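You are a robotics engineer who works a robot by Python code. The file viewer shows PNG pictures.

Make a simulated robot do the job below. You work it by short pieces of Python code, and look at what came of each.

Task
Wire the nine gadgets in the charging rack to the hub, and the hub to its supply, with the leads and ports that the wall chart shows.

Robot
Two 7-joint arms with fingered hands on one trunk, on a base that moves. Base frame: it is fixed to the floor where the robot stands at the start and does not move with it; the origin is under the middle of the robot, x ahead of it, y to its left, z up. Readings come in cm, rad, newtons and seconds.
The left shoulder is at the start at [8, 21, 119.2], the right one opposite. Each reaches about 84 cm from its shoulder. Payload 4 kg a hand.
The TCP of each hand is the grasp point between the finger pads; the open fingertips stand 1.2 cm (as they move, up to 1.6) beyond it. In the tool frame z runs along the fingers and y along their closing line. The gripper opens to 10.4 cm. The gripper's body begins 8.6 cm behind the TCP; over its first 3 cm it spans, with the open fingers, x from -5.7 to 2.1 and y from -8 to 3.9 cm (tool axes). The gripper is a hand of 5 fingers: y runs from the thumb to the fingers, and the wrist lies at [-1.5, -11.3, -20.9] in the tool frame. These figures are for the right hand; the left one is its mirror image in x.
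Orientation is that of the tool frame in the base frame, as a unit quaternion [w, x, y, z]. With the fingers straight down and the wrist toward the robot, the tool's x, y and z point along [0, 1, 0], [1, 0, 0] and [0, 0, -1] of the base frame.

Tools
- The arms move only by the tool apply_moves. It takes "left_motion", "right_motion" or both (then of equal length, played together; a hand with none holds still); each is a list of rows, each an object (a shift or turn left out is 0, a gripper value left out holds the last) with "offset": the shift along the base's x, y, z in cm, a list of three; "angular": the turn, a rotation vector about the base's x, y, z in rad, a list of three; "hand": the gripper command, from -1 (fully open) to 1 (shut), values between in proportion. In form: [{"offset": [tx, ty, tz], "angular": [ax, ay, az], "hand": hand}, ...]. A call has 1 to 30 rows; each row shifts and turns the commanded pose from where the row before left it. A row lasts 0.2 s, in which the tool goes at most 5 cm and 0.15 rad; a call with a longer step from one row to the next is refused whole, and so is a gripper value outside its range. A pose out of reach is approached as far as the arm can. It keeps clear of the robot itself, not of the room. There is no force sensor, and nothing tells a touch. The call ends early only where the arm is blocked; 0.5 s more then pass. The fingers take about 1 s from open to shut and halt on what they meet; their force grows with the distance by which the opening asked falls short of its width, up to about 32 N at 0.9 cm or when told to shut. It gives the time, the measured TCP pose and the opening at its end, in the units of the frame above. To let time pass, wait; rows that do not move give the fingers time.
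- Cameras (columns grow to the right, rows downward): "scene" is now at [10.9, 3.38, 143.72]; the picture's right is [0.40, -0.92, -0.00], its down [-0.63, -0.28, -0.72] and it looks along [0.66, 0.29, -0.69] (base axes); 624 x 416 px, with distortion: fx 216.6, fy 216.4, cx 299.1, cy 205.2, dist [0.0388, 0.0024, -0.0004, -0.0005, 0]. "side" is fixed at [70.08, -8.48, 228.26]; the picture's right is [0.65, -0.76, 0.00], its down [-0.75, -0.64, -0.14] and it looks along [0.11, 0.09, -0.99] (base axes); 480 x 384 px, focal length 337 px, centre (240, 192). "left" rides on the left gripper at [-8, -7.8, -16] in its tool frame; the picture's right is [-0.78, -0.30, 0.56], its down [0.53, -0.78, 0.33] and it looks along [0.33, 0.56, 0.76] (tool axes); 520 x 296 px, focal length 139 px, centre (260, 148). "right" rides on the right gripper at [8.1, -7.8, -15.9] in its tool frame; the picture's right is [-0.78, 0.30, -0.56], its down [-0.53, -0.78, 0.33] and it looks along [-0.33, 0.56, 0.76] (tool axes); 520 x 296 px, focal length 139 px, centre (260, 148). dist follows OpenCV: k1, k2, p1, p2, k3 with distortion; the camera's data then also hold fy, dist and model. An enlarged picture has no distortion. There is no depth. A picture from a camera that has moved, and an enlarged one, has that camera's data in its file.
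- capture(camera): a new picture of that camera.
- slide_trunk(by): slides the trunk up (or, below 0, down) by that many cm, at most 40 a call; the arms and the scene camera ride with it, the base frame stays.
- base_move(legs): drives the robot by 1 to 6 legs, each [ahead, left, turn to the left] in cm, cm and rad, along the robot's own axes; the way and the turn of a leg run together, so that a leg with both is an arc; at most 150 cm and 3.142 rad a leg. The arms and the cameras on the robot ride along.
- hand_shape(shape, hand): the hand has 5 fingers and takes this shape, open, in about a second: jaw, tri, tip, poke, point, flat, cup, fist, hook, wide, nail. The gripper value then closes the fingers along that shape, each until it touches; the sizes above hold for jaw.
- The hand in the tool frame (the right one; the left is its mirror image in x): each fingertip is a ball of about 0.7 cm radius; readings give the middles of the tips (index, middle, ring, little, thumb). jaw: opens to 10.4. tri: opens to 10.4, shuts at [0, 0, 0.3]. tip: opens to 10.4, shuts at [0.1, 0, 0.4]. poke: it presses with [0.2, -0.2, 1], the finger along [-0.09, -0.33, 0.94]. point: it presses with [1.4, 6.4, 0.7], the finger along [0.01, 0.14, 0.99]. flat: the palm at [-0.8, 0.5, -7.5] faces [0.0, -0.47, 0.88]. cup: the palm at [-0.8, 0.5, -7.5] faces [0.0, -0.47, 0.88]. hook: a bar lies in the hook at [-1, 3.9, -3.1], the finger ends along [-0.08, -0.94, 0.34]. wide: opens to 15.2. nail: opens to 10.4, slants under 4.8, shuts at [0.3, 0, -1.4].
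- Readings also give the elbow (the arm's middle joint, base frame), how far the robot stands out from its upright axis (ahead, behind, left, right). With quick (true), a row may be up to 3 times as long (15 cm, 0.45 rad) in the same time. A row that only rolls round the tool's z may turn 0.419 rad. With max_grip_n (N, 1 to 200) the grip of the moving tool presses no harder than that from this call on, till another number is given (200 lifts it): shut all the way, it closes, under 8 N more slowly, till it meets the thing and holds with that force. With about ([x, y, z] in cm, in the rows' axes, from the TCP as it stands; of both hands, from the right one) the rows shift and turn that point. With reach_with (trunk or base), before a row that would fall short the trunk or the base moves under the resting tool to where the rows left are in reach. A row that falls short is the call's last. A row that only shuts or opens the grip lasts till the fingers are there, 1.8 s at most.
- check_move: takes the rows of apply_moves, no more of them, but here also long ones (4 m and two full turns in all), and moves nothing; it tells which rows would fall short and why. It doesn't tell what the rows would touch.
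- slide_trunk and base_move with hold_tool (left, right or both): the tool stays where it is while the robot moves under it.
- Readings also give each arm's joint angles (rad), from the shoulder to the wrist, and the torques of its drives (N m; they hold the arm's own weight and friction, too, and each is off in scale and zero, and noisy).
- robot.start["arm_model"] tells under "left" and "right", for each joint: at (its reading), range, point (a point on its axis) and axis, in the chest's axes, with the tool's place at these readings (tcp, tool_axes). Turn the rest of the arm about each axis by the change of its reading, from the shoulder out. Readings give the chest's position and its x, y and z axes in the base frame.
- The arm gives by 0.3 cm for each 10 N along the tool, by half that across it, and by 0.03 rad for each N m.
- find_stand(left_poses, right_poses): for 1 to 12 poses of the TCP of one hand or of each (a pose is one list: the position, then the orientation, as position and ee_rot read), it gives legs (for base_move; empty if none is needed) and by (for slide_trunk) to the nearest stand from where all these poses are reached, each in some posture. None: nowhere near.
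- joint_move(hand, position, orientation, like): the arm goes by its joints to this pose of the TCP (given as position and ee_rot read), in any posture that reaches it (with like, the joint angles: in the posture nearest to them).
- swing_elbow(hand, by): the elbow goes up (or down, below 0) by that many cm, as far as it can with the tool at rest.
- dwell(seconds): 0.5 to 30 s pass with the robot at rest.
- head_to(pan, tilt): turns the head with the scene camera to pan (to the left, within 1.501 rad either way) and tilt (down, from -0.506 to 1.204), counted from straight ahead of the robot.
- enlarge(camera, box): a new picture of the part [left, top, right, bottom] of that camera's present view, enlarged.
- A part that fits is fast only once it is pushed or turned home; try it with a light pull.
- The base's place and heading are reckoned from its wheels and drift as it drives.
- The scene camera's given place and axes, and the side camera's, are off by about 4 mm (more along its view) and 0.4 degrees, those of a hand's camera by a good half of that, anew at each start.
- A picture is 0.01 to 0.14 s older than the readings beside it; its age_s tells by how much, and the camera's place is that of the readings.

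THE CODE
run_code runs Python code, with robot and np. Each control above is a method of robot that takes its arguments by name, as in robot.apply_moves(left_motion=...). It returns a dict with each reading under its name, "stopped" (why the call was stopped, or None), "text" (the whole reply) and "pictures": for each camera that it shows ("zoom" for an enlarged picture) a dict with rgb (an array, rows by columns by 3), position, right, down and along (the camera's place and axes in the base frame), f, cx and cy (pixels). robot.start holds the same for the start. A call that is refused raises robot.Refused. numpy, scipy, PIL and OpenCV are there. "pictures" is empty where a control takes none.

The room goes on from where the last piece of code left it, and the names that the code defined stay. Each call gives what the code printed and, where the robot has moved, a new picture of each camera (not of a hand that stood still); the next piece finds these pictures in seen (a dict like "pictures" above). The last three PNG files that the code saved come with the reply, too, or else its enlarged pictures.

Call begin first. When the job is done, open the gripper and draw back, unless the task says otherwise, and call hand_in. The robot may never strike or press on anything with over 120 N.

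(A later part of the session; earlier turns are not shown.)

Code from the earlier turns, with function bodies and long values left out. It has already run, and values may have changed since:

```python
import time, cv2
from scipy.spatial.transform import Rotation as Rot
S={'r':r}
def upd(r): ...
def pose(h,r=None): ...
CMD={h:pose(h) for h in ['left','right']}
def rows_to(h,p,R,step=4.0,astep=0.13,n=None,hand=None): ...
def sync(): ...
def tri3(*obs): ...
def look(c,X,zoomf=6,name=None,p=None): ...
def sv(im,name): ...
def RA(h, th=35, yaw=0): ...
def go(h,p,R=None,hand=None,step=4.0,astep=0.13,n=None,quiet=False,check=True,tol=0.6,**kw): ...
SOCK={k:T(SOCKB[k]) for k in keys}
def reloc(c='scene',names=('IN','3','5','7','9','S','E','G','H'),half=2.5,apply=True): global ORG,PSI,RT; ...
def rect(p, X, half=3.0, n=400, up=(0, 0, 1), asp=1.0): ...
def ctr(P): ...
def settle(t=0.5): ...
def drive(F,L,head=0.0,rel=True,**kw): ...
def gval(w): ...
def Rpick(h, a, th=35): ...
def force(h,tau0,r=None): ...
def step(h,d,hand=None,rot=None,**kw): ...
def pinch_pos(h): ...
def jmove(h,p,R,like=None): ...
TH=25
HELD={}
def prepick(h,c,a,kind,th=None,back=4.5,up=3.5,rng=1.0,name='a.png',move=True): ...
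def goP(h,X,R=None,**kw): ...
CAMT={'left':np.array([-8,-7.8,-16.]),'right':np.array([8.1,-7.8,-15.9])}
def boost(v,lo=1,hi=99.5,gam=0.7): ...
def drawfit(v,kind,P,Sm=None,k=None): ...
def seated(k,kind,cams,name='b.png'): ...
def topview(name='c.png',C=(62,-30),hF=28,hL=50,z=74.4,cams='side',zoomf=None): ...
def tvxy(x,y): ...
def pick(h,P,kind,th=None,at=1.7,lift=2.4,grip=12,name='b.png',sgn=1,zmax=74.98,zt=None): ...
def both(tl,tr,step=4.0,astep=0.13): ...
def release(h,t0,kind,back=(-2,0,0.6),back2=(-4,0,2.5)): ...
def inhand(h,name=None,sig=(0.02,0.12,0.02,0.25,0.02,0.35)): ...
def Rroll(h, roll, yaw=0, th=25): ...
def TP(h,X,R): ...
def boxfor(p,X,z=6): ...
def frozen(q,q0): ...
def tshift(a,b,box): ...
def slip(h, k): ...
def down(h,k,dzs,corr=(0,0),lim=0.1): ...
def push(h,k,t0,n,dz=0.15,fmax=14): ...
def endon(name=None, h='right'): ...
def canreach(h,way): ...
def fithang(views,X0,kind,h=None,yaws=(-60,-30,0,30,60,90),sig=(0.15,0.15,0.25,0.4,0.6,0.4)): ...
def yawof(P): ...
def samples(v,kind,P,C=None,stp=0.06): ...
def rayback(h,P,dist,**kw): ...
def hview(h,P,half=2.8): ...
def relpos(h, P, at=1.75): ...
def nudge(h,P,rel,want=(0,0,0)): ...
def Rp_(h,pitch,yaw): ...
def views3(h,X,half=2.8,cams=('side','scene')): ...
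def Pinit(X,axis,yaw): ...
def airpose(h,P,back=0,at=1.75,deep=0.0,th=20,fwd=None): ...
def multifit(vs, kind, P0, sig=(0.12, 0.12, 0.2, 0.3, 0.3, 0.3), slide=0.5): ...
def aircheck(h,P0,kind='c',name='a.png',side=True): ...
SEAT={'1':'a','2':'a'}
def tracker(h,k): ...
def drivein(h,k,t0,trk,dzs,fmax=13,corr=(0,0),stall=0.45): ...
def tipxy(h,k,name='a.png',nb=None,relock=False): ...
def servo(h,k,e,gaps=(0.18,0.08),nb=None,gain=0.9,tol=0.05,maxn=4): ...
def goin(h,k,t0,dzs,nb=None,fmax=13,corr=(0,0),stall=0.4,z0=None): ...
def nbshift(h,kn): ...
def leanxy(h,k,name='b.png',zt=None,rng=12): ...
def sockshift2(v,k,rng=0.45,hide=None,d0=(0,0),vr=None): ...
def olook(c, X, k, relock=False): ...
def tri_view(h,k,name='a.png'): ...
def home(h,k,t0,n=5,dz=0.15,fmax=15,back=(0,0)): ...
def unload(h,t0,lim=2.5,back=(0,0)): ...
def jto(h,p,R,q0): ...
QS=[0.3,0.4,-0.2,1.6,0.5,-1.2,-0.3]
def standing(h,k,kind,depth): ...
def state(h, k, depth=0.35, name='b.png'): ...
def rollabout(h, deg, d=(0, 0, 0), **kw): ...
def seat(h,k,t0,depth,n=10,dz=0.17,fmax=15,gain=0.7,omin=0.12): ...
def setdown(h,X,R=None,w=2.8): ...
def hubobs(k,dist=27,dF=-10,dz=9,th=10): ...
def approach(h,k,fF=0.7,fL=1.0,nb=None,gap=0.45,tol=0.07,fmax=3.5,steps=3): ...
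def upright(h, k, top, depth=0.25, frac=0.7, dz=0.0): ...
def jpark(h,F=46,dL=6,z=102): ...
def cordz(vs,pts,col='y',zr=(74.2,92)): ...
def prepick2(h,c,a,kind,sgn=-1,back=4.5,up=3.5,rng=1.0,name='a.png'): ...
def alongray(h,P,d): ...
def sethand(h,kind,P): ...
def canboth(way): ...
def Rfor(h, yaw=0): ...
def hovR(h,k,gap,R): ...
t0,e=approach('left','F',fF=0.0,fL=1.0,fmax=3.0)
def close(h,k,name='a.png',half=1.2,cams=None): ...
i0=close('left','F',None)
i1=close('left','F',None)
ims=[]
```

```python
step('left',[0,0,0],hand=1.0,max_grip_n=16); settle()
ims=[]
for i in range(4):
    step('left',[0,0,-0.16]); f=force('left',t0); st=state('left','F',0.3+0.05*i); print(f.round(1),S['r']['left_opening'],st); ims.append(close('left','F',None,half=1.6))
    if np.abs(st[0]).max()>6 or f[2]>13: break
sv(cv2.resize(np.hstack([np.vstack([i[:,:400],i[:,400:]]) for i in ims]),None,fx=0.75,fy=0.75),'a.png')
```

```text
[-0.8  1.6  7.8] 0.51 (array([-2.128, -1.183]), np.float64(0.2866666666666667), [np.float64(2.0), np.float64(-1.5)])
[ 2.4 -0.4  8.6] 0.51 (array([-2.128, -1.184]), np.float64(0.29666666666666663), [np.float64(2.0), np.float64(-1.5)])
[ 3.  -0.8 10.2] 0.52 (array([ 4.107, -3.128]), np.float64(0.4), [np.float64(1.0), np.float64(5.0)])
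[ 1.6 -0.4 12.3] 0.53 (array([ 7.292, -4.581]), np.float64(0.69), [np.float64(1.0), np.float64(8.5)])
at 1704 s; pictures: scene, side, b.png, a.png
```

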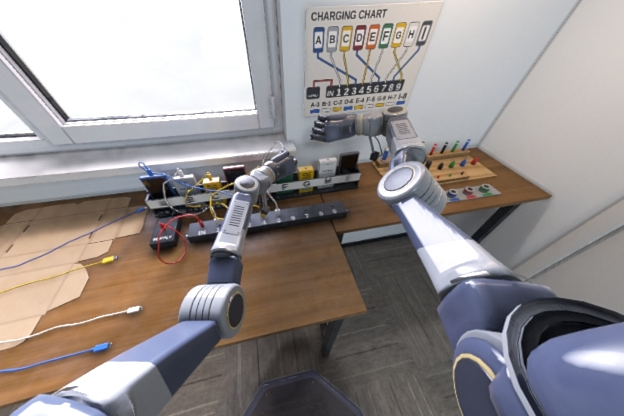

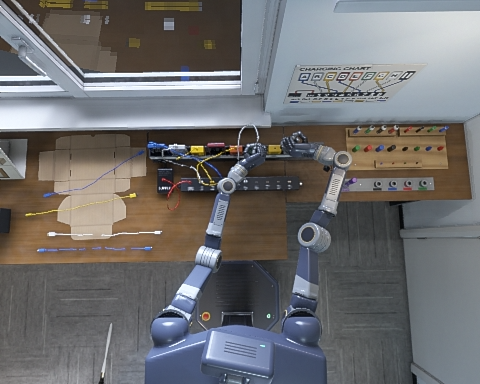

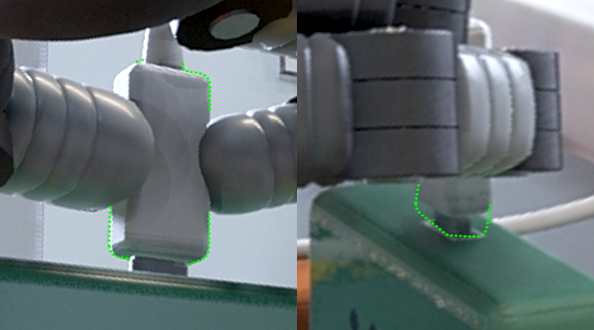

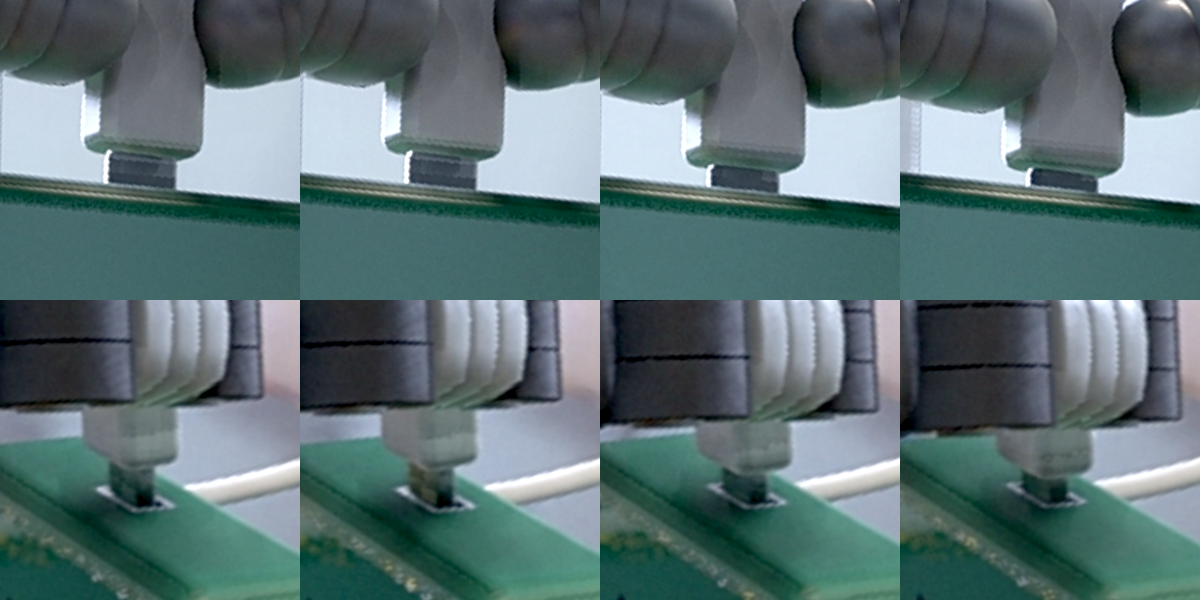

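```python
step('left',[0,0,0],hand=1.0,max_grip_n=21); settle()
ims=[]
for i in range(3):
    step('left',[-0.04,0,-0.16]); f=force('left',t0); print(f.round(1),S['r']['left_opening'],pinch_pos('left')-SOCK['F']); ims.append(close('left','F',None,half=1.6))
    if f[2]>16: break
sv(cv2.resize(np.hstack([np.vstack([i[:,:400],i[:,400:]]) for i in ims]),None,fx=0.85,fy=0.85),'a.png')
```

```text
[ 0.9 -1.3 13.3] 0.53 [-0.344 -0.23   1.471]
[ 3.5 -2.3 11.7] 0.52 [-0.396 -0.154  1.194]
[ 5.7 -2.6 13.6] 0.53 [-0.447 -0.136  1.154]
at 1707 s; pictures: scene, left, side, a.png
```

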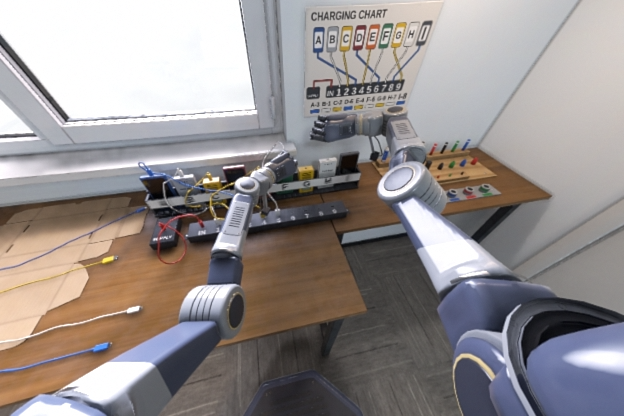

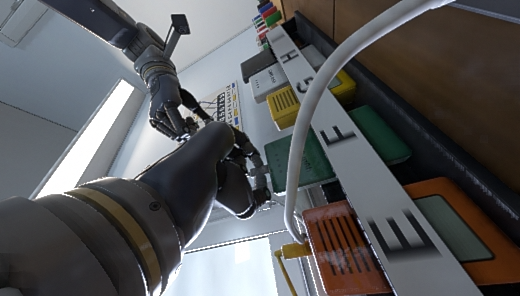

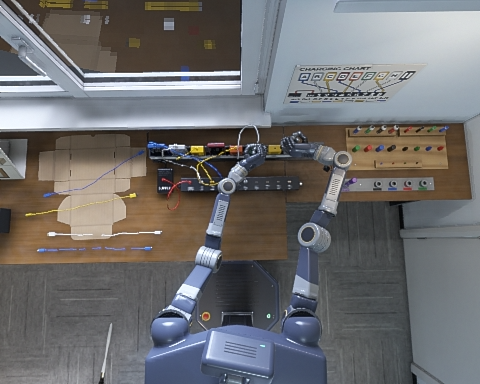

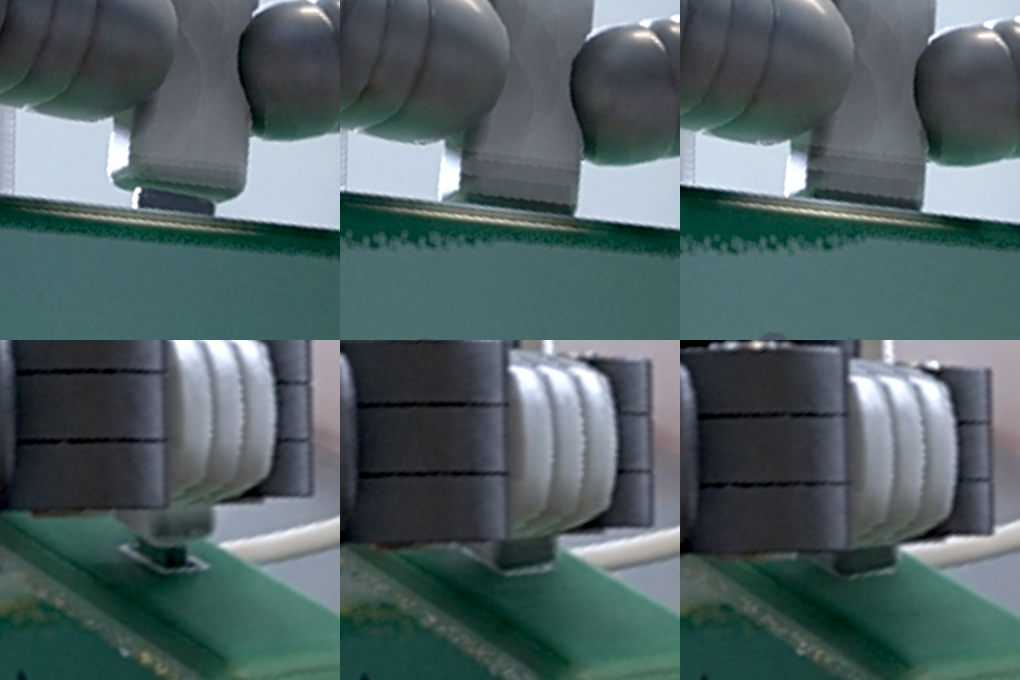

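```python
release('left',t0,'c',back=(-1.6,0,1.0),back2=(-3,0,6)); SEAT['F']='c'; seated('F','c',['left','right'])
```

```text
at 1712 s; pictures: scene, left, side, b.png
```

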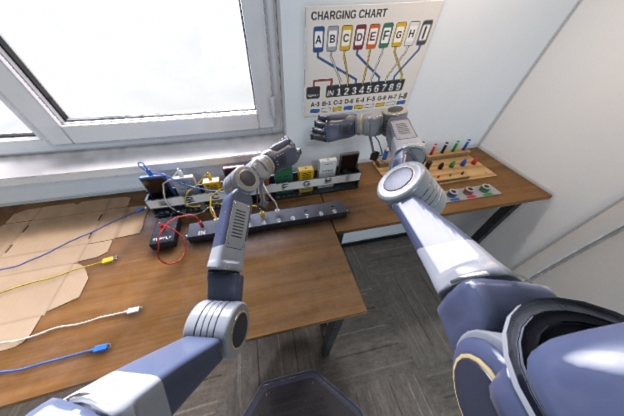

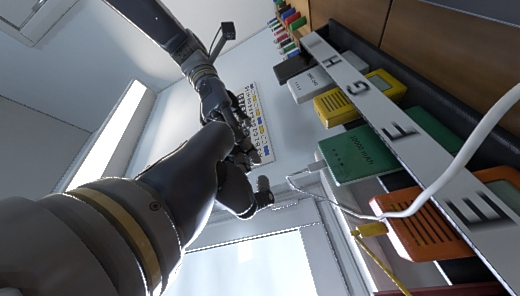

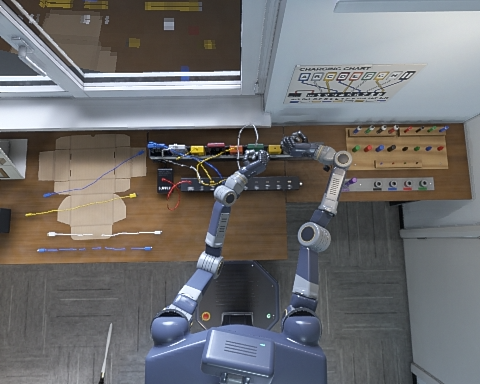

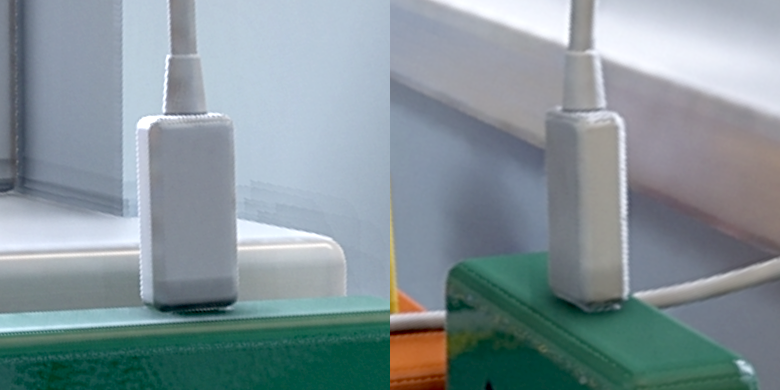

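```python
step('left',[-5,2,7],n=3); step('right',[-10,-3,6],n=4)
step('left',[-12,8,0],n=4)
r=upd(robot.slide_trunk(by=9)); settle(); sync()
jpark('left',F=46,dL=6,z=106); jpark('right',F=44,dL=6,z=106)
drive(7,-26,rel=False); reloc(names=('6','7','8','9','G','H','I','D'))
topview('c.png',C=(62,-20),hF=30,hL=62)
```

```text
left p [ 56.791 -22.028 105.95 ] err [-0.063  0.022 -0.05 ] rot err deg [0.174 0.022 0.028] open 1.69 q [ 1.445  0.998 -1.073  2.203  1.005 -1.314  0.271]
right p [ 54.839 -78.04  106.1  ] err [-0.015  0.01   0.1  ] rot err deg [-0.162  0.024 -0.051] open 1.97 q [ 1.443  0.969 -1.059  2.253  1.005 -1.353  0.271]
base (array([  6.728, -26.23 ]), np.float64(-0.0084498481230737))
reloc n 6 deg 0.175 shift [0.142 0.529] res 0.016
at 1731 s; pictures: scene, right, left, side, c.png
```

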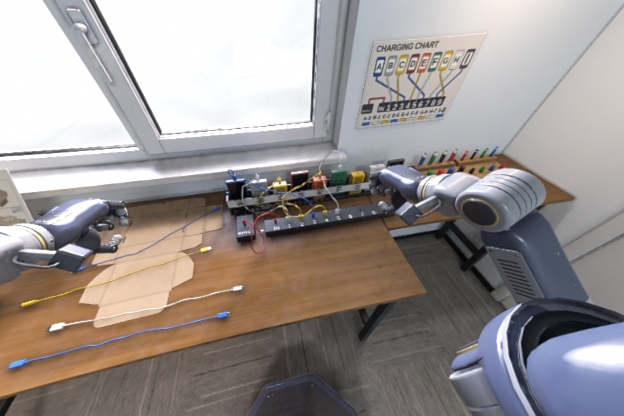

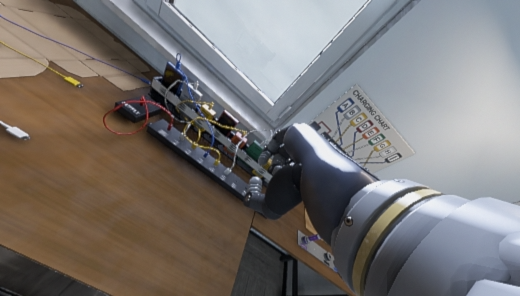

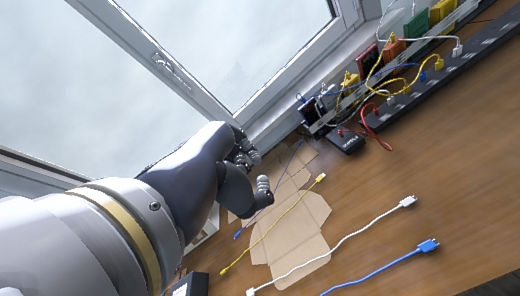

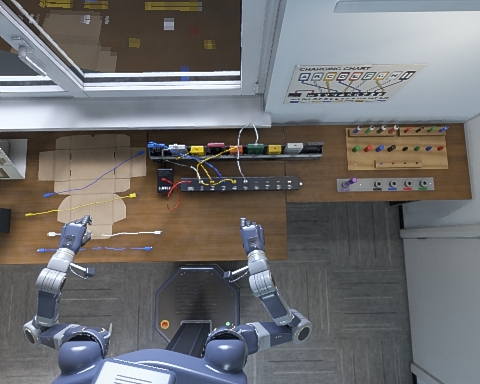

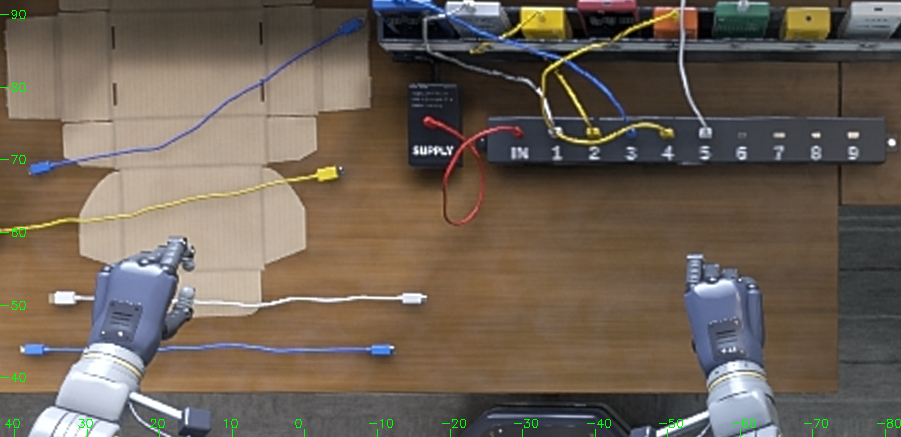

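```python
c=tvxy(381,350); print(c)
R=Rpick('left',(0,-1),TH)
print(canreach('left',[([44,-5,90],R),([43.7,-10.4,74.8],R)]))
goP('left',[44,-5,90],R,quiet=True)
P=prepick('left',c,(0,-1),'c')
```

```text
[ 43.813 -10.493]
(True, 'every row is in reach\nleft fingertips at the last pose, as now bent (base frame): [[40.5, 21.8, 74.8], [37.4, 22.2, 77.3], [35.8, 23.4, 77.4], [34.8, 24.3, 77.5')
left p [44.177 -6.313 77.27 ] err [0.364 0.094 0.302] rot err deg [0.015 0.207 0.093] open 2.32 q [ 1.745  1.014 -2.292  1.922  0.679 -0.459  0.752]
plug mid [ 43.736 -10.396  74.375] dir deg -90.0 [(134, 0.005, 0.93)]
at 1735 s; pictures: scene, left, side, a.png
```

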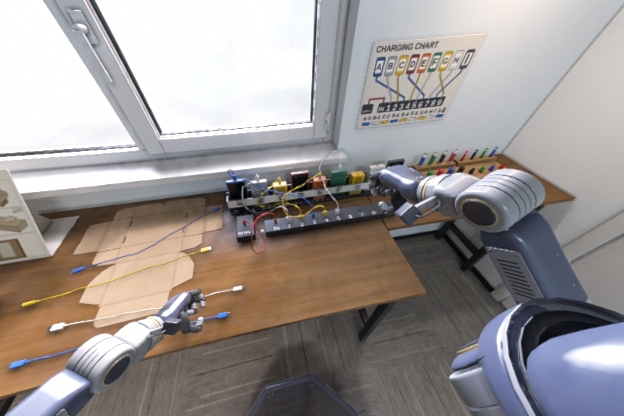

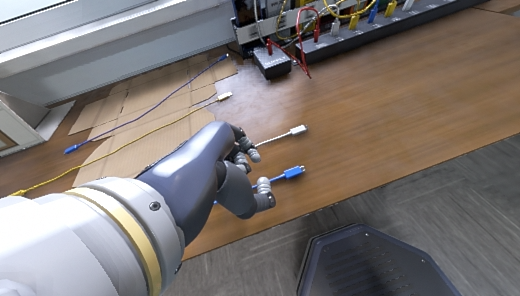

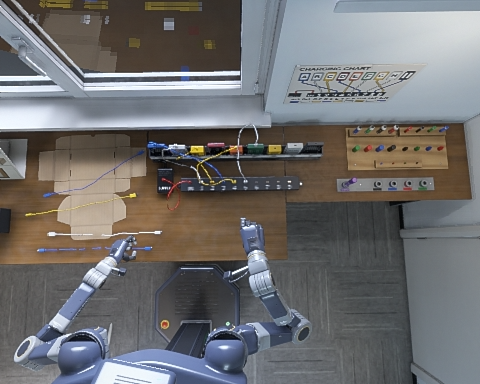

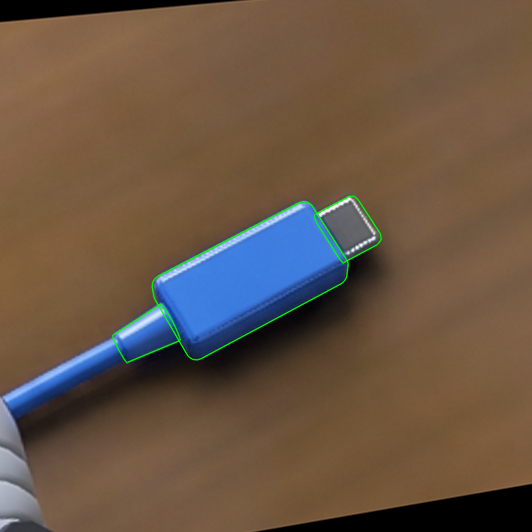

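```python
ok=pick('left',P,'c',at=1.5,grip=5); print(ok, S['r']['left_joint angles'])
R=CMD['left'][1]
for yaw in (0,-20,-45):
    print(yaw,canreach('left',[([44,-6,95],R),([46,-4,112],Rroll('left',100,-30,25)),([50,-10,127],Rroll('left',140,yaw,15)),([56,-27,137],Rroll('left',160,yaw,10))]))
```

```text
touch at [ 43.96  -10.16   74.898] aim [ 43.736 -10.196  74.85 ] [-2.3  1.7  7.5]
opening 0.77 0.77 [-0.41, 0.97, -1.29] [-0.28, -1.46, -1.55]
True [1.709, 0.897, -2.354, 1.915, 0.405, -0.511, 0.96]
0 (True, 'every row is in reach\nleft fingertips at the last pose, as now bent (base frame): [[59.0, 17.9, 137.6], [56.8, 14.8, 135.3], [56.2, 14.9, 133.6], [55.7, 14.8, 1')
-20 (True, 'every row is in reach\nleft fingertips at the last pose, as now bent (base frame): [[59.3, 18.0, 137.6], [56.2, 15.9, 135.3], [55.6, 16.2, 133.6], [55.1, 16.3, 1')
-45 (True, 'every row is in reach\nleft fingertips at the last pose, as now bent (base frame): [[59.7, 18.1, 137.6], [55.9, 17.5, 135.3], [55.6, 17.9, 133.6], [55.2, 18.3, 1')
at 1744 s; pictures: scene, left, side, b.png
```

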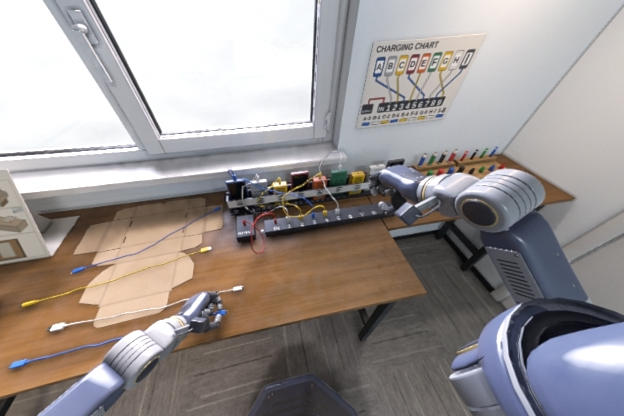

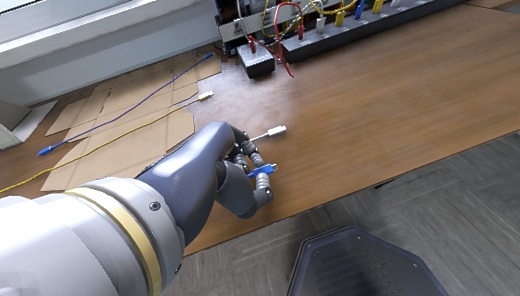

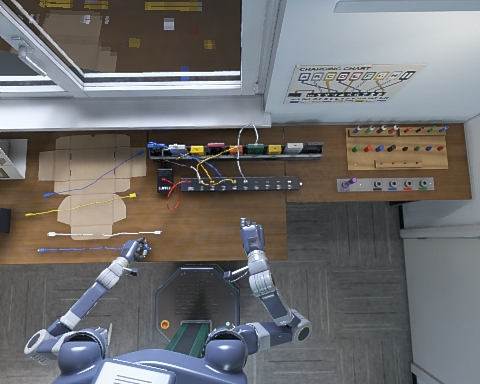

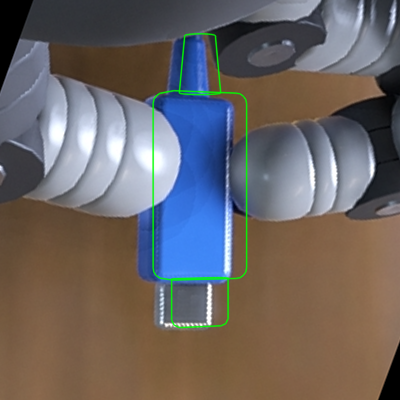

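```python
way=[([44,-6,95],R),([46,-4,112],Rroll('left',100,-30,25)),([50,-10,127],Rroll('left',140,-10,15)),([56,-29,137],Rroll('left',160,0,10))]
for w in way: goP('left',*w,quiet=True,step=3.5,astep=0.1); print(S['r']['left_opening'],S['r']['left_joint angles'])
step('right',[0,0,0],hand=gval(2.6))
jto('right',np.array([50,-46,94.]),RA('right',21,15),QS)
upd(robot.dwell(seconds=10)); print(S['r']['left_opening'])
X=np.array([56,-29,88.]); vs=[boost(rect(look(c,X,z),X,7,420)) for c,z in (('right',2.5),('scene',5),('side',6))]; S['vs']=vs
sv(np.hstack([v['rgb'] for v in vs]),'a.png')
```

```text
0.76 [1.648, 1.48, -1.911, 2.279, 1.07, -0.634, 0.951]
0.62 [1.672, 1.272, -2.171, 1.838, 0.726, 1.239, 0.63]
0.61 [0.997, 0.567, -1.501, 2.407, 2.032, 1.021, -1.025]
0.61 [-0.469, 1.199, -0.724, 1.541, 1.888, 1.749, -1.115]
right p [ 50.011 -46.033  93.98 ] err [ 0.011 -0.033 -0.02 ] rot err deg [0.184 0.066 0.152] open 2.54 q [-1.206 -0.745  1.302  1.983  1.819 -0.935 -2.517]
0.64
at 1771 s; pictures: scene, right, left, side, a.png
```

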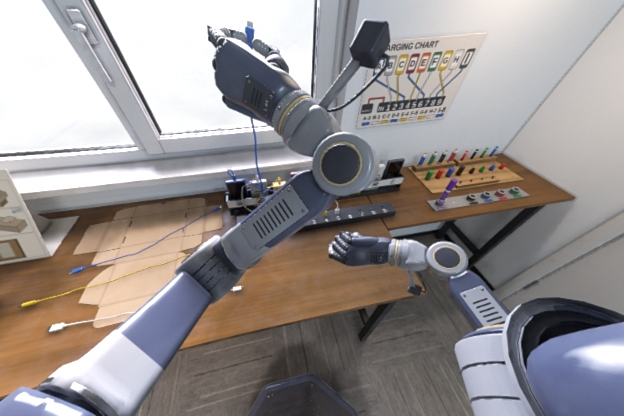

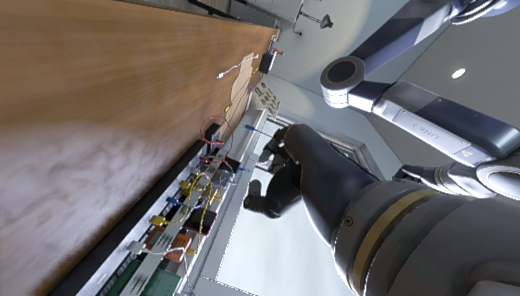

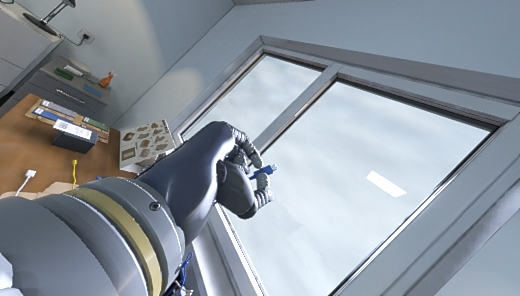

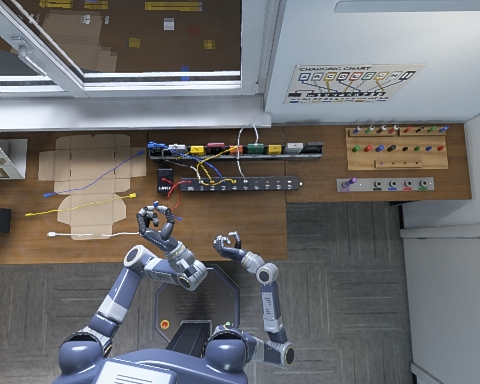

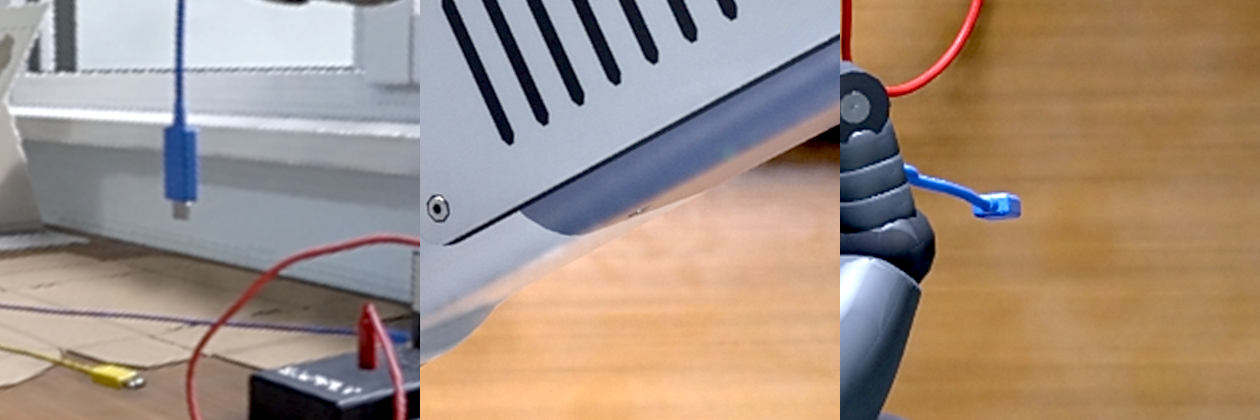

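```python
X,e=tri3((vs[0],(182,200)),(vs[2],(163,206))); print(X,e)
v3=views3('right',X+[0,0,1.2],cams=('side',))
P,Sm=multifit(v3,'c',Pinit(X,[0,0,-1],3),sig=(0.05,0.05,0.2,0.3,0.3,0.3))
QR=[1.0,0.7,-1.3,1.8,-1.5,0.6,1.2]
p,R=rayback('right',P,6,th=22,fwd=[1,0,0])
try: jmove('right',p,R,like=QR)
except robot.Refused as ex: print(ex); go('right',p,R)
upd(robot.dwell(seconds=4))
v3=views3('right',ctr(P),cams=('side',))
P,Sm=multifit(v3,'c',P,sig=(0.05,0.05,0.2,0.4,0.4,0.3))
sv(np.hstack([drawfit(v,'c',P,s) for v,s in zip(v3,Sm)]),'a.png')
```

```text
[ 56.069 -27.419  88.17 ] [0.064, 0.064]
at [ 55.94 -27.4   88.18] axis [ 0.02  0.01 -1.  ] yaw -1.8 [(166, 1.0), (72, 0.93)]
right p [ 51.842 -29.775  88.94 ] err [-0.005 -0.038  0.044] rot err deg [-0.073 -0.152  0.032] open 2.54 q [ 0.421 -0.363 -0.597  2.014 -2.436  0.682  0.857]
at [ 56.09 -27.42  88.21] axis [-0.03 -0.02 -1.  ] yaw 2.4 [(153, 0.99), (75, 0.97)]
at 1781 s; pictures: scene, right, side, a.png
```

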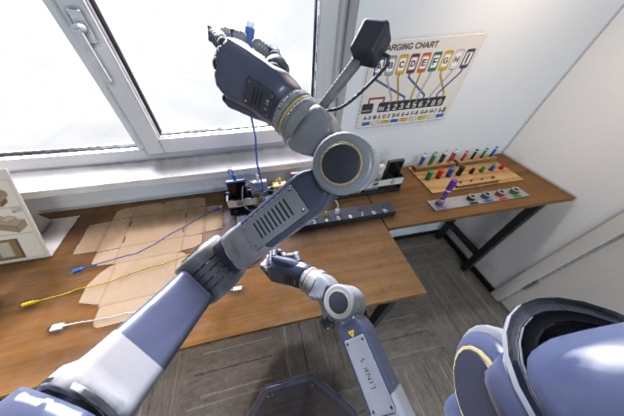

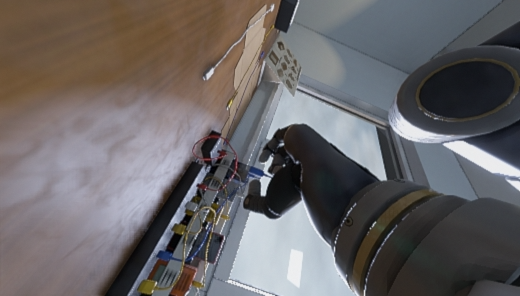

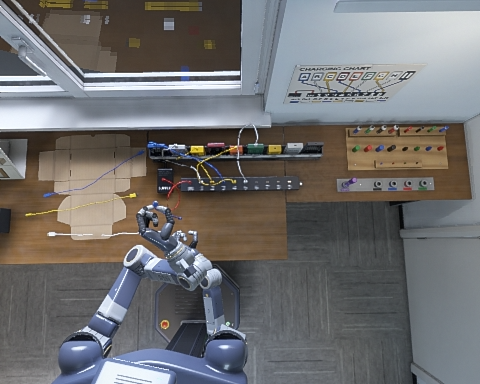

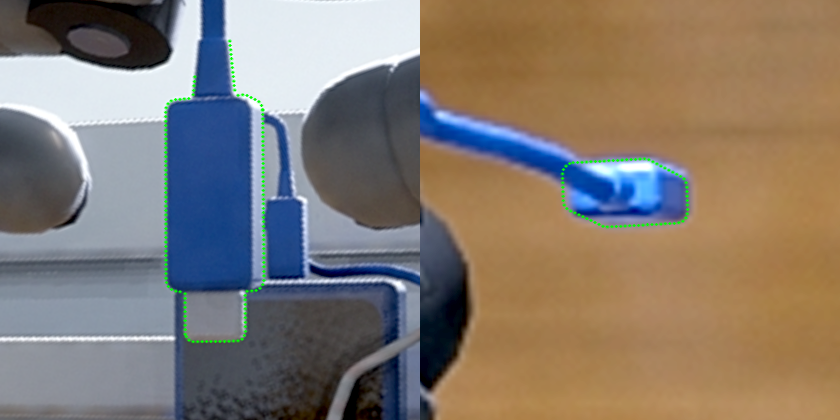

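```python
P=Pinit(P[0],[0,-0.01,-1],1)
go('right',*rayback('right',P,2.0,th=22,fwd=[1,0,0]),step=1.2)
go('right',*airpose('right',P,th=22,fwd=[1,0,0],back=0.1),step=0.8); upd(robot.dwell(seconds=3))
P2,rel=aircheck('right',P,'c'); print(P2[1][:,2],yawof(P2),relpos('right',P))
```

```text
right p [ 55.677 -28.282  89.57 ] err [-0.015 -0.133  0.132] rot err deg [-0.303 -0.034 -0.337] open 2.54 q [ 0.457 -0.138 -0.728  1.923 -2.545  0.717  1.089]
right p [ 57.389 -27.286  89.62 ] err [ 0.018 -0.026 -0.017] rot err deg [-0.111  0.029  0.1  ] open 2.54 q [ 0.442 -0.044 -0.771  1.868 -2.576  0.691  1.192]
own fit [(174, 0.95)] rel [ 0.11 -0.09  0.28]
[-0.002 -0.021 -1.   ] 0.103579801350955 [ 0.005 -0.017  0.125]
at 1787 s; pictures: scene, right, side, a.png
```

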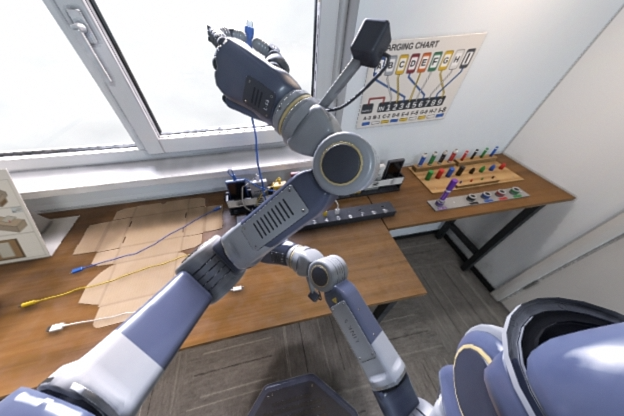

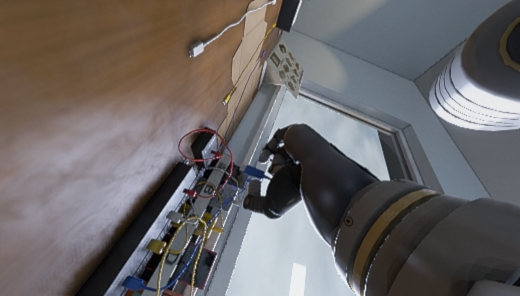

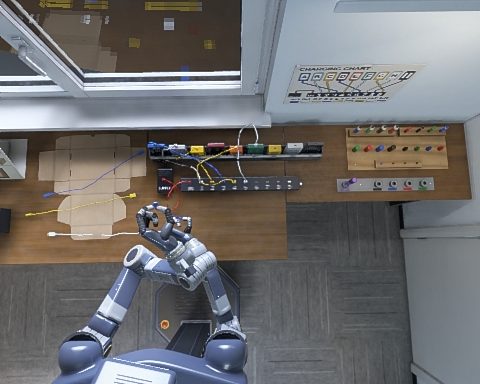

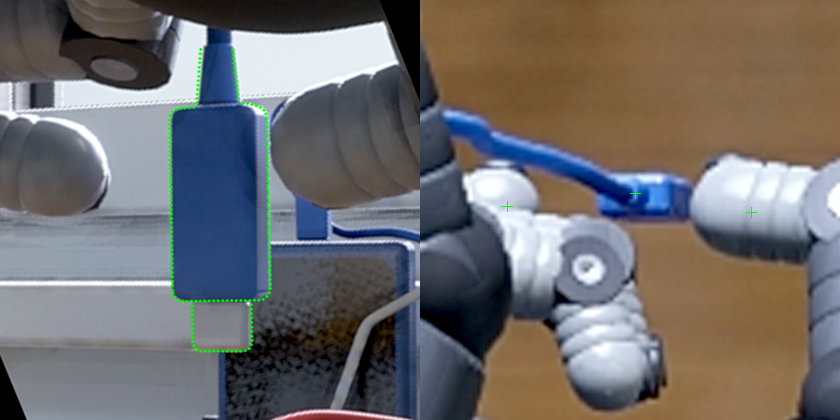

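```python
nudge('right',P2,(0.0,-0.12,0.17)); upd(robot.dwell(seconds=1))
step('right',[0,0,0],hand=1.0,max_grip_n=3); settle(); print(S['r']['right_opening'])
step('right',[0,0,0],hand=1.0,max_grip_n=9); settle(); print(S['r']['right_opening'],S['r']['right_fingertips'][0],S['r']['right_fingertips'][4])
P3=(pinch_pos('right')+P2[1][:,2]*1.8,P2[1])
P2,rel=aircheck('right',P3,'c'); print(P2[1][:,2],yawof(P2)); sethand('right','c',P2); print(HELD['right']['P'][1].round(2))
```

```text
0.76
0.53 [0.4, 0.92, -1.29] [0.24, -1.3, -1.46]
own fit [(175, 0.85)] rel [0.03 0.26 0.34]
[ 0.023 -0.086 -0.996] -2.326691294864957
[[ 0.05 -0.4   0.92]
 [ 1.   -0.06 -0.08]
 [ 0.09  0.92  0.39]]
at 1792 s; pictures: scene, right, side, a.png
```

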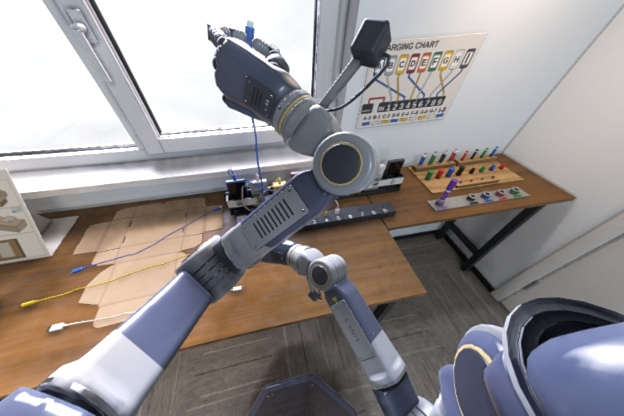

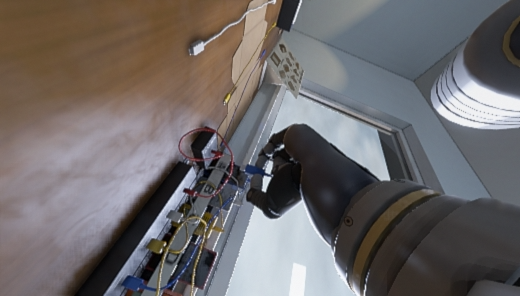

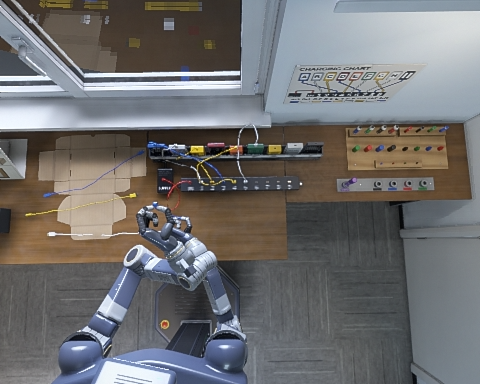

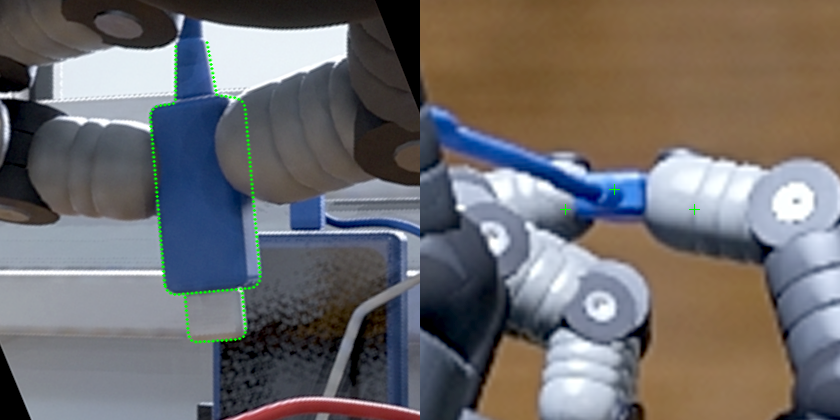

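```python
RR=lambda roll,yaw=0,th=22: Rroll('right',roll,yaw,th); RL=lambda roll,yaw=0,th=22: Rroll('left',roll,yaw,th)
w1=[(([54,-22,127],RL(150,-10,10)),([62,-36,97],RR(0,5))),
    (([54,-20,113],RL(25,-10)),([62,-38,101],RR(0,5))),
    (([62,-16,104],RL(0,0)),([56,-38,110],RR(0,5)))]
w2=[(([64,-19,100],RL(0,0)),([54,-34,120],RR(25,0,19))),
    (([63,-21,97],RL(0,0)),([54,-32,128],RR(150,0,10))),
    (([58,-26,93],RL(0,0)),([57,-28,137],RR(160,0,5)))]
print(canboth(w1)); print(canboth(w1+w2))
```

```text
(True, 'every row is in reach\nleft fingertips at the last pose, as now bent (base frame): [[56.9, 28.7, 103.9], [53.7, 27.5, 106.4], [53.6, 27.6, 108.3], [53.4, 27.6, 109.5], [55.4, 30.3, 104.0]]\nright finger')
(True, 'every row is in reach\nleft fingertips at the last pose, as now bent (base frame): [[60.9, 18.7, 92.9], [57.7, 17.4, 95.4], [57.6, 17.6, 97.3], [57.4, 17.6, 98.5], [59.3, 20.2, 93.0]]\nright fingertips ')
at 1792 s; pictures: scene, side
```

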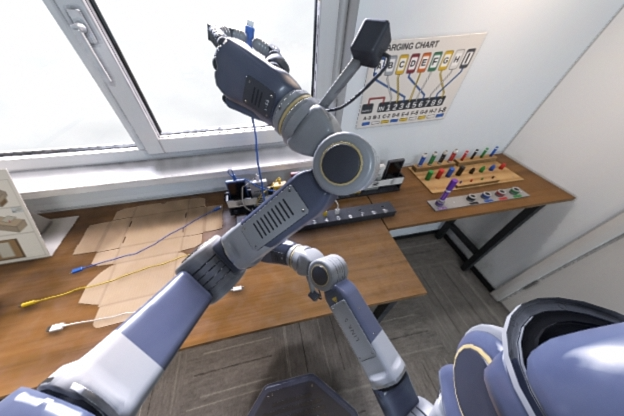

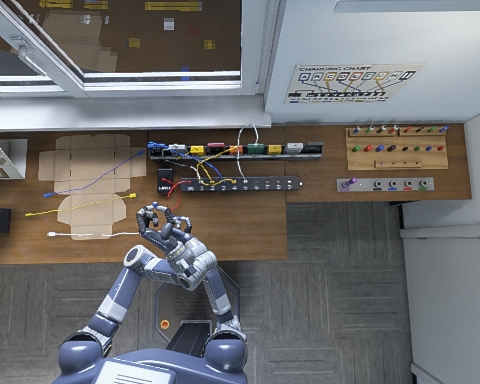

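```python
w1=[(([54,-20,127],RL(150,-10,10)),([61,-37,97],RR(0,5))),
    (([54,-14,114],RL(25,-10)),([60,-42,101],RR(0,5))),
    (([61,-11,104],RL(0,0)),([56,-42,111],RR(0,5)))]
w2=[(([62,-13,100],RL(0,0)),([54,-38,121],RR(25,0,19))),
    (([62,-19,97],RL(0,0)),([54,-33,129],RR(150,0,10))),
    (([58,-26,93],RL(0,0)),([57,-28,137],RR(160,0,5)))]
ok=canboth(w1+w2); print(ok[0])
if ok[0]:
    for (Xl,Rl),(Xr,Rr) in w1+w2[:2]: both(TP('left',Xl,Rl),TP('right',Xr,Rr))
    inhand('right','b.png',sig=(0.1,0.12,0.1,0.25,0.1,0.35)); print(HELD['right']['P'][1][:,2].round(2))
```

```text
True
left p [ 55.625 -20.085 126.76 ] err [ 0.184  0.187 -0.27 ] rot err deg [-0.121  0.054  0.108] open 0.66 q [ 0.024  0.651 -0.942  2.089  1.895  1.391 -1.126]
right p [ 62.43  -36.816  96.75 ] err [0.009 0.06  0.089] rot err deg [ 0.02   0.154 -0.006] open 0.52 q [ 0.588  0.274 -0.604  1.859 -2.187  1.052  1.112]
left p [ 55.453 -13.921 113.79 ] err [0.073 0.468 0.097] rot err deg [-0.286  0.059  0.012] open 0.46 q [ 1.398  1.187 -1.436  2.121  1.974 -0.405 -1.634]
right p [ 61.433 -41.901 100.66 ] err [ 0.012 -0.026 -0.001] rot err deg [-0.04   0.075 -0.177] open 0.52 q [ 0.723  0.356 -0.567  1.918 -2.072  1.216  1.133]
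left p [ 62.759 -10.591 103.88 ] err [0.333 0.409 0.219] rot err deg [-0.146  0.165 -0.077] open 0.02 q [ 1.225  1.337 -1.663  1.958  1.117 -0.316 -1.117]
right p [ 57.534 -41.861 110.95 ] err [0.113 0.014 0.289] rot err deg [ 0.049  0.043 -0.118] open 0.52 q [ 0.71   0.609 -0.497  2.114 -2.028  1.412  1.515]
left p [ 63.611 -12.703  99.66 ] err [ 0.184  0.297 -0.001] rot err deg [-0.146  0.165 -0.077] open 0.02 q [ 1.168  1.157 -1.693  1.899  0.927 -0.337 -1.103]
right p [ 55.509 -37.716 120.77 ] err [0.066 0.172 0.009] rot err deg [-0.075  0.224  0.199] open 0.52 q [ 0.548  0.681 -0.394  2.251 -2.14   1.213  2.042]
left p [ 63.318 -18.703  96.64 ] err [-0.109  0.297 -0.021] rot err deg [-0.146  0.165 -0.077] open 0.02 q [ 1.018  0.883 -1.62   1.869  0.607 -0.476 -1.028]
right p [ 55.588 -32.96  129.12 ] err [0.122 0.022 0.09 ] rot err deg [-0.042  0.014  0.18 ] open 0.5 q [-1.665  0.972  1.107  1.974 -2.452 -0.459  2.325]
inhand [(116, 1.0)] [-0.064  0.043  0.248]
[ 0.9  -0.1   0.42]
at 1806 s; pictures: scene, right, left, side, b.png
```

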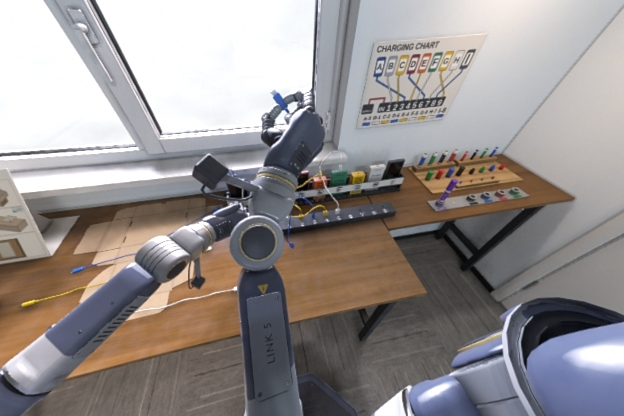

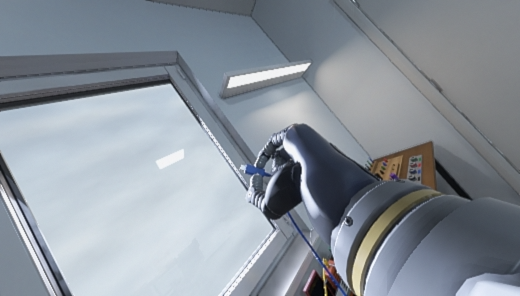

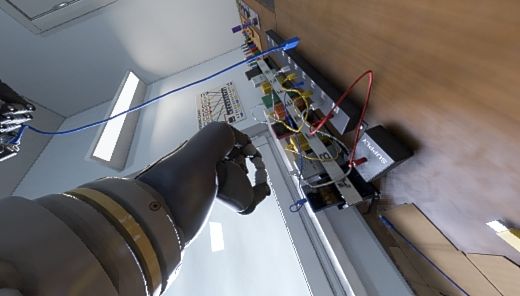

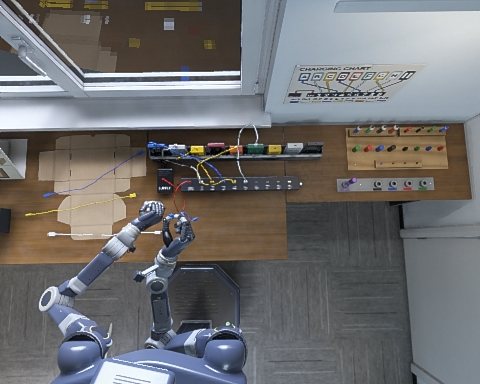

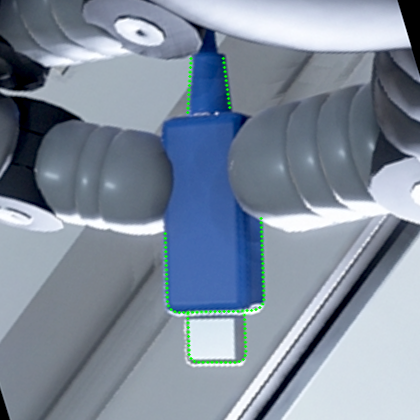

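```python
HELD.pop('left',None)
step('left',[0,0,0],hand=gval(2.6))
both(TP('left',[50,-16,93],RL(0,-10)),TP('right',[57,-28,138],RR(160,0,5)))
upd(robot.dwell(seconds=12)); print(S['r']['right_opening'])
X=np.array([57,-29,89.]); vs=[boost(rect(look(c,X,z),X,7,420)) for c,z in (('left',2.5),('scene',5),('side',6))]; S['vs']=vs
sv(np.hstack([v['rgb'] for v in vs]),'a.png')
```

```text
left p [ 51.573 -15.812  92.55 ] err [ 0.168  0.436 -0.111] rot err deg [-0.335 -0.056  0.059] open 2.58 q [ 1.445  1.115 -2.157  2.086  0.724 -0.086 -1.178]
right p [ 58.646 -27.966 137.99 ] err [0.183 0.066 0.077] rot err deg [-0.075 -0.052 -0.002] open 0.5 q [-1.499  1.335  0.841  1.609 -2.416 -0.731  2.122]
0.49
at 1821 s; pictures: scene, right, left, side, a.png
```

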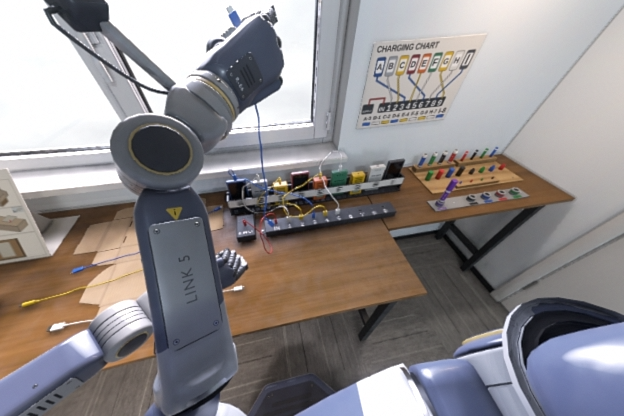

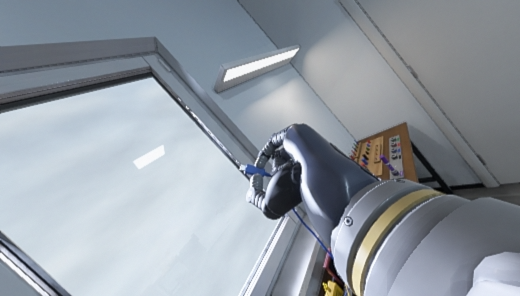

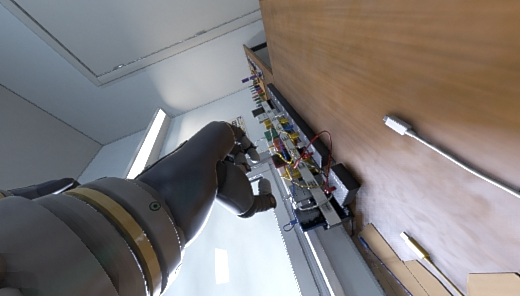

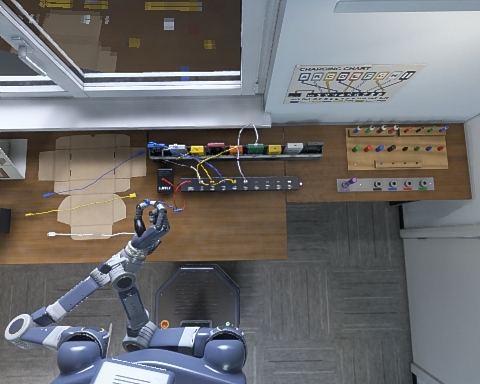

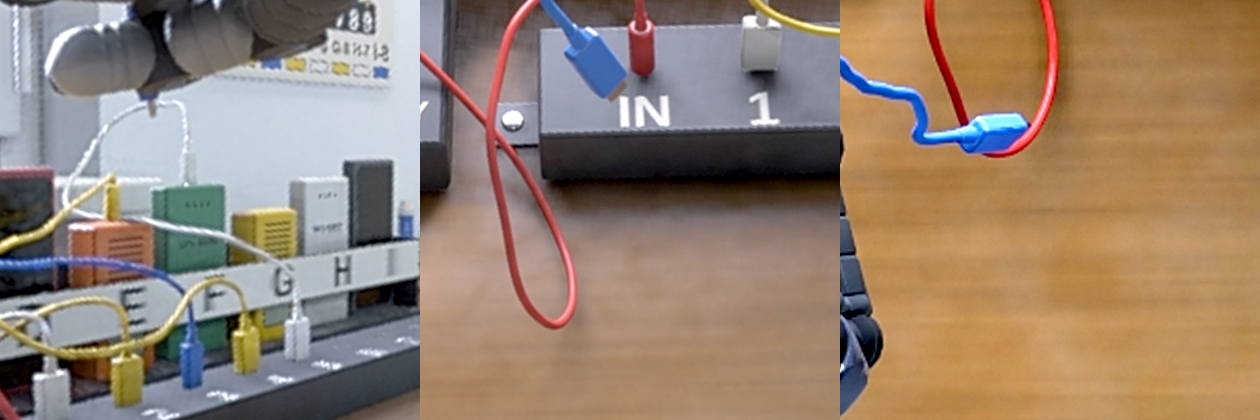

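```python
Xt,e1=tri3((vs[1],(196,90)),(vs[2],(190,131))); Xr,e2=tri3((vs[1],(160,38)),(vs[2],(133,136)))
a=Xt-Xr; print(Xt,Xr,np.linalg.norm(a),e1,e2); a/=np.linalg.norm(a); print(a)
Pi=Pinit(Xr+a*2.6,a,8)
v2=[boost(rect(look(c,ctr(Pi),6),ctr(Pi),2.8,420)) for c in ('scene','side')]
for v in v2: v['C']=None
P,Sm=multifit(v2,'c',Pi,sig=(0.15,0.15,0.3,0.3,0.3,0.3))
sv(np.hstack([drawfit(v,'c',P,s) for v,s in zip(v2,Sm)]),'b.png')
FW=[1,0,0]; p,R=rayback('left',P,6,th=20,fwd=FW); print(p,p+R@CAMT['left'])
print(robot.check_move(left_motion=rows_to('left',p,R))['text'][:200])
```

```text
[ 59.372 -28.759  92.335] [ 58.926 -27.543  95.537] 3.453902740371699 [0.133, 0.133] [0.033, 0.033]
[ 0.129 -0.352 -0.927]
at [ 59.29 -28.44  92.89] axis [ 0.11 -0.37 -0.92] yaw 42.5 [(131, 1.0), (111, 1.0)]
[ 54.612 -28.967  93.297] [ 36.288 -35.417  91.433]
every row is in reach
left fingertips at the last pose, as now bent (base frame): [[61.4, 13.4, 94.6], [58.0, 11.2, 96.2], [57.1, 11.5, 97.7], [56.6, 11.5, 98.9], [57.5, 13.6, 93.2]]
at 1821 s; pictures: scene, side, b.png
```

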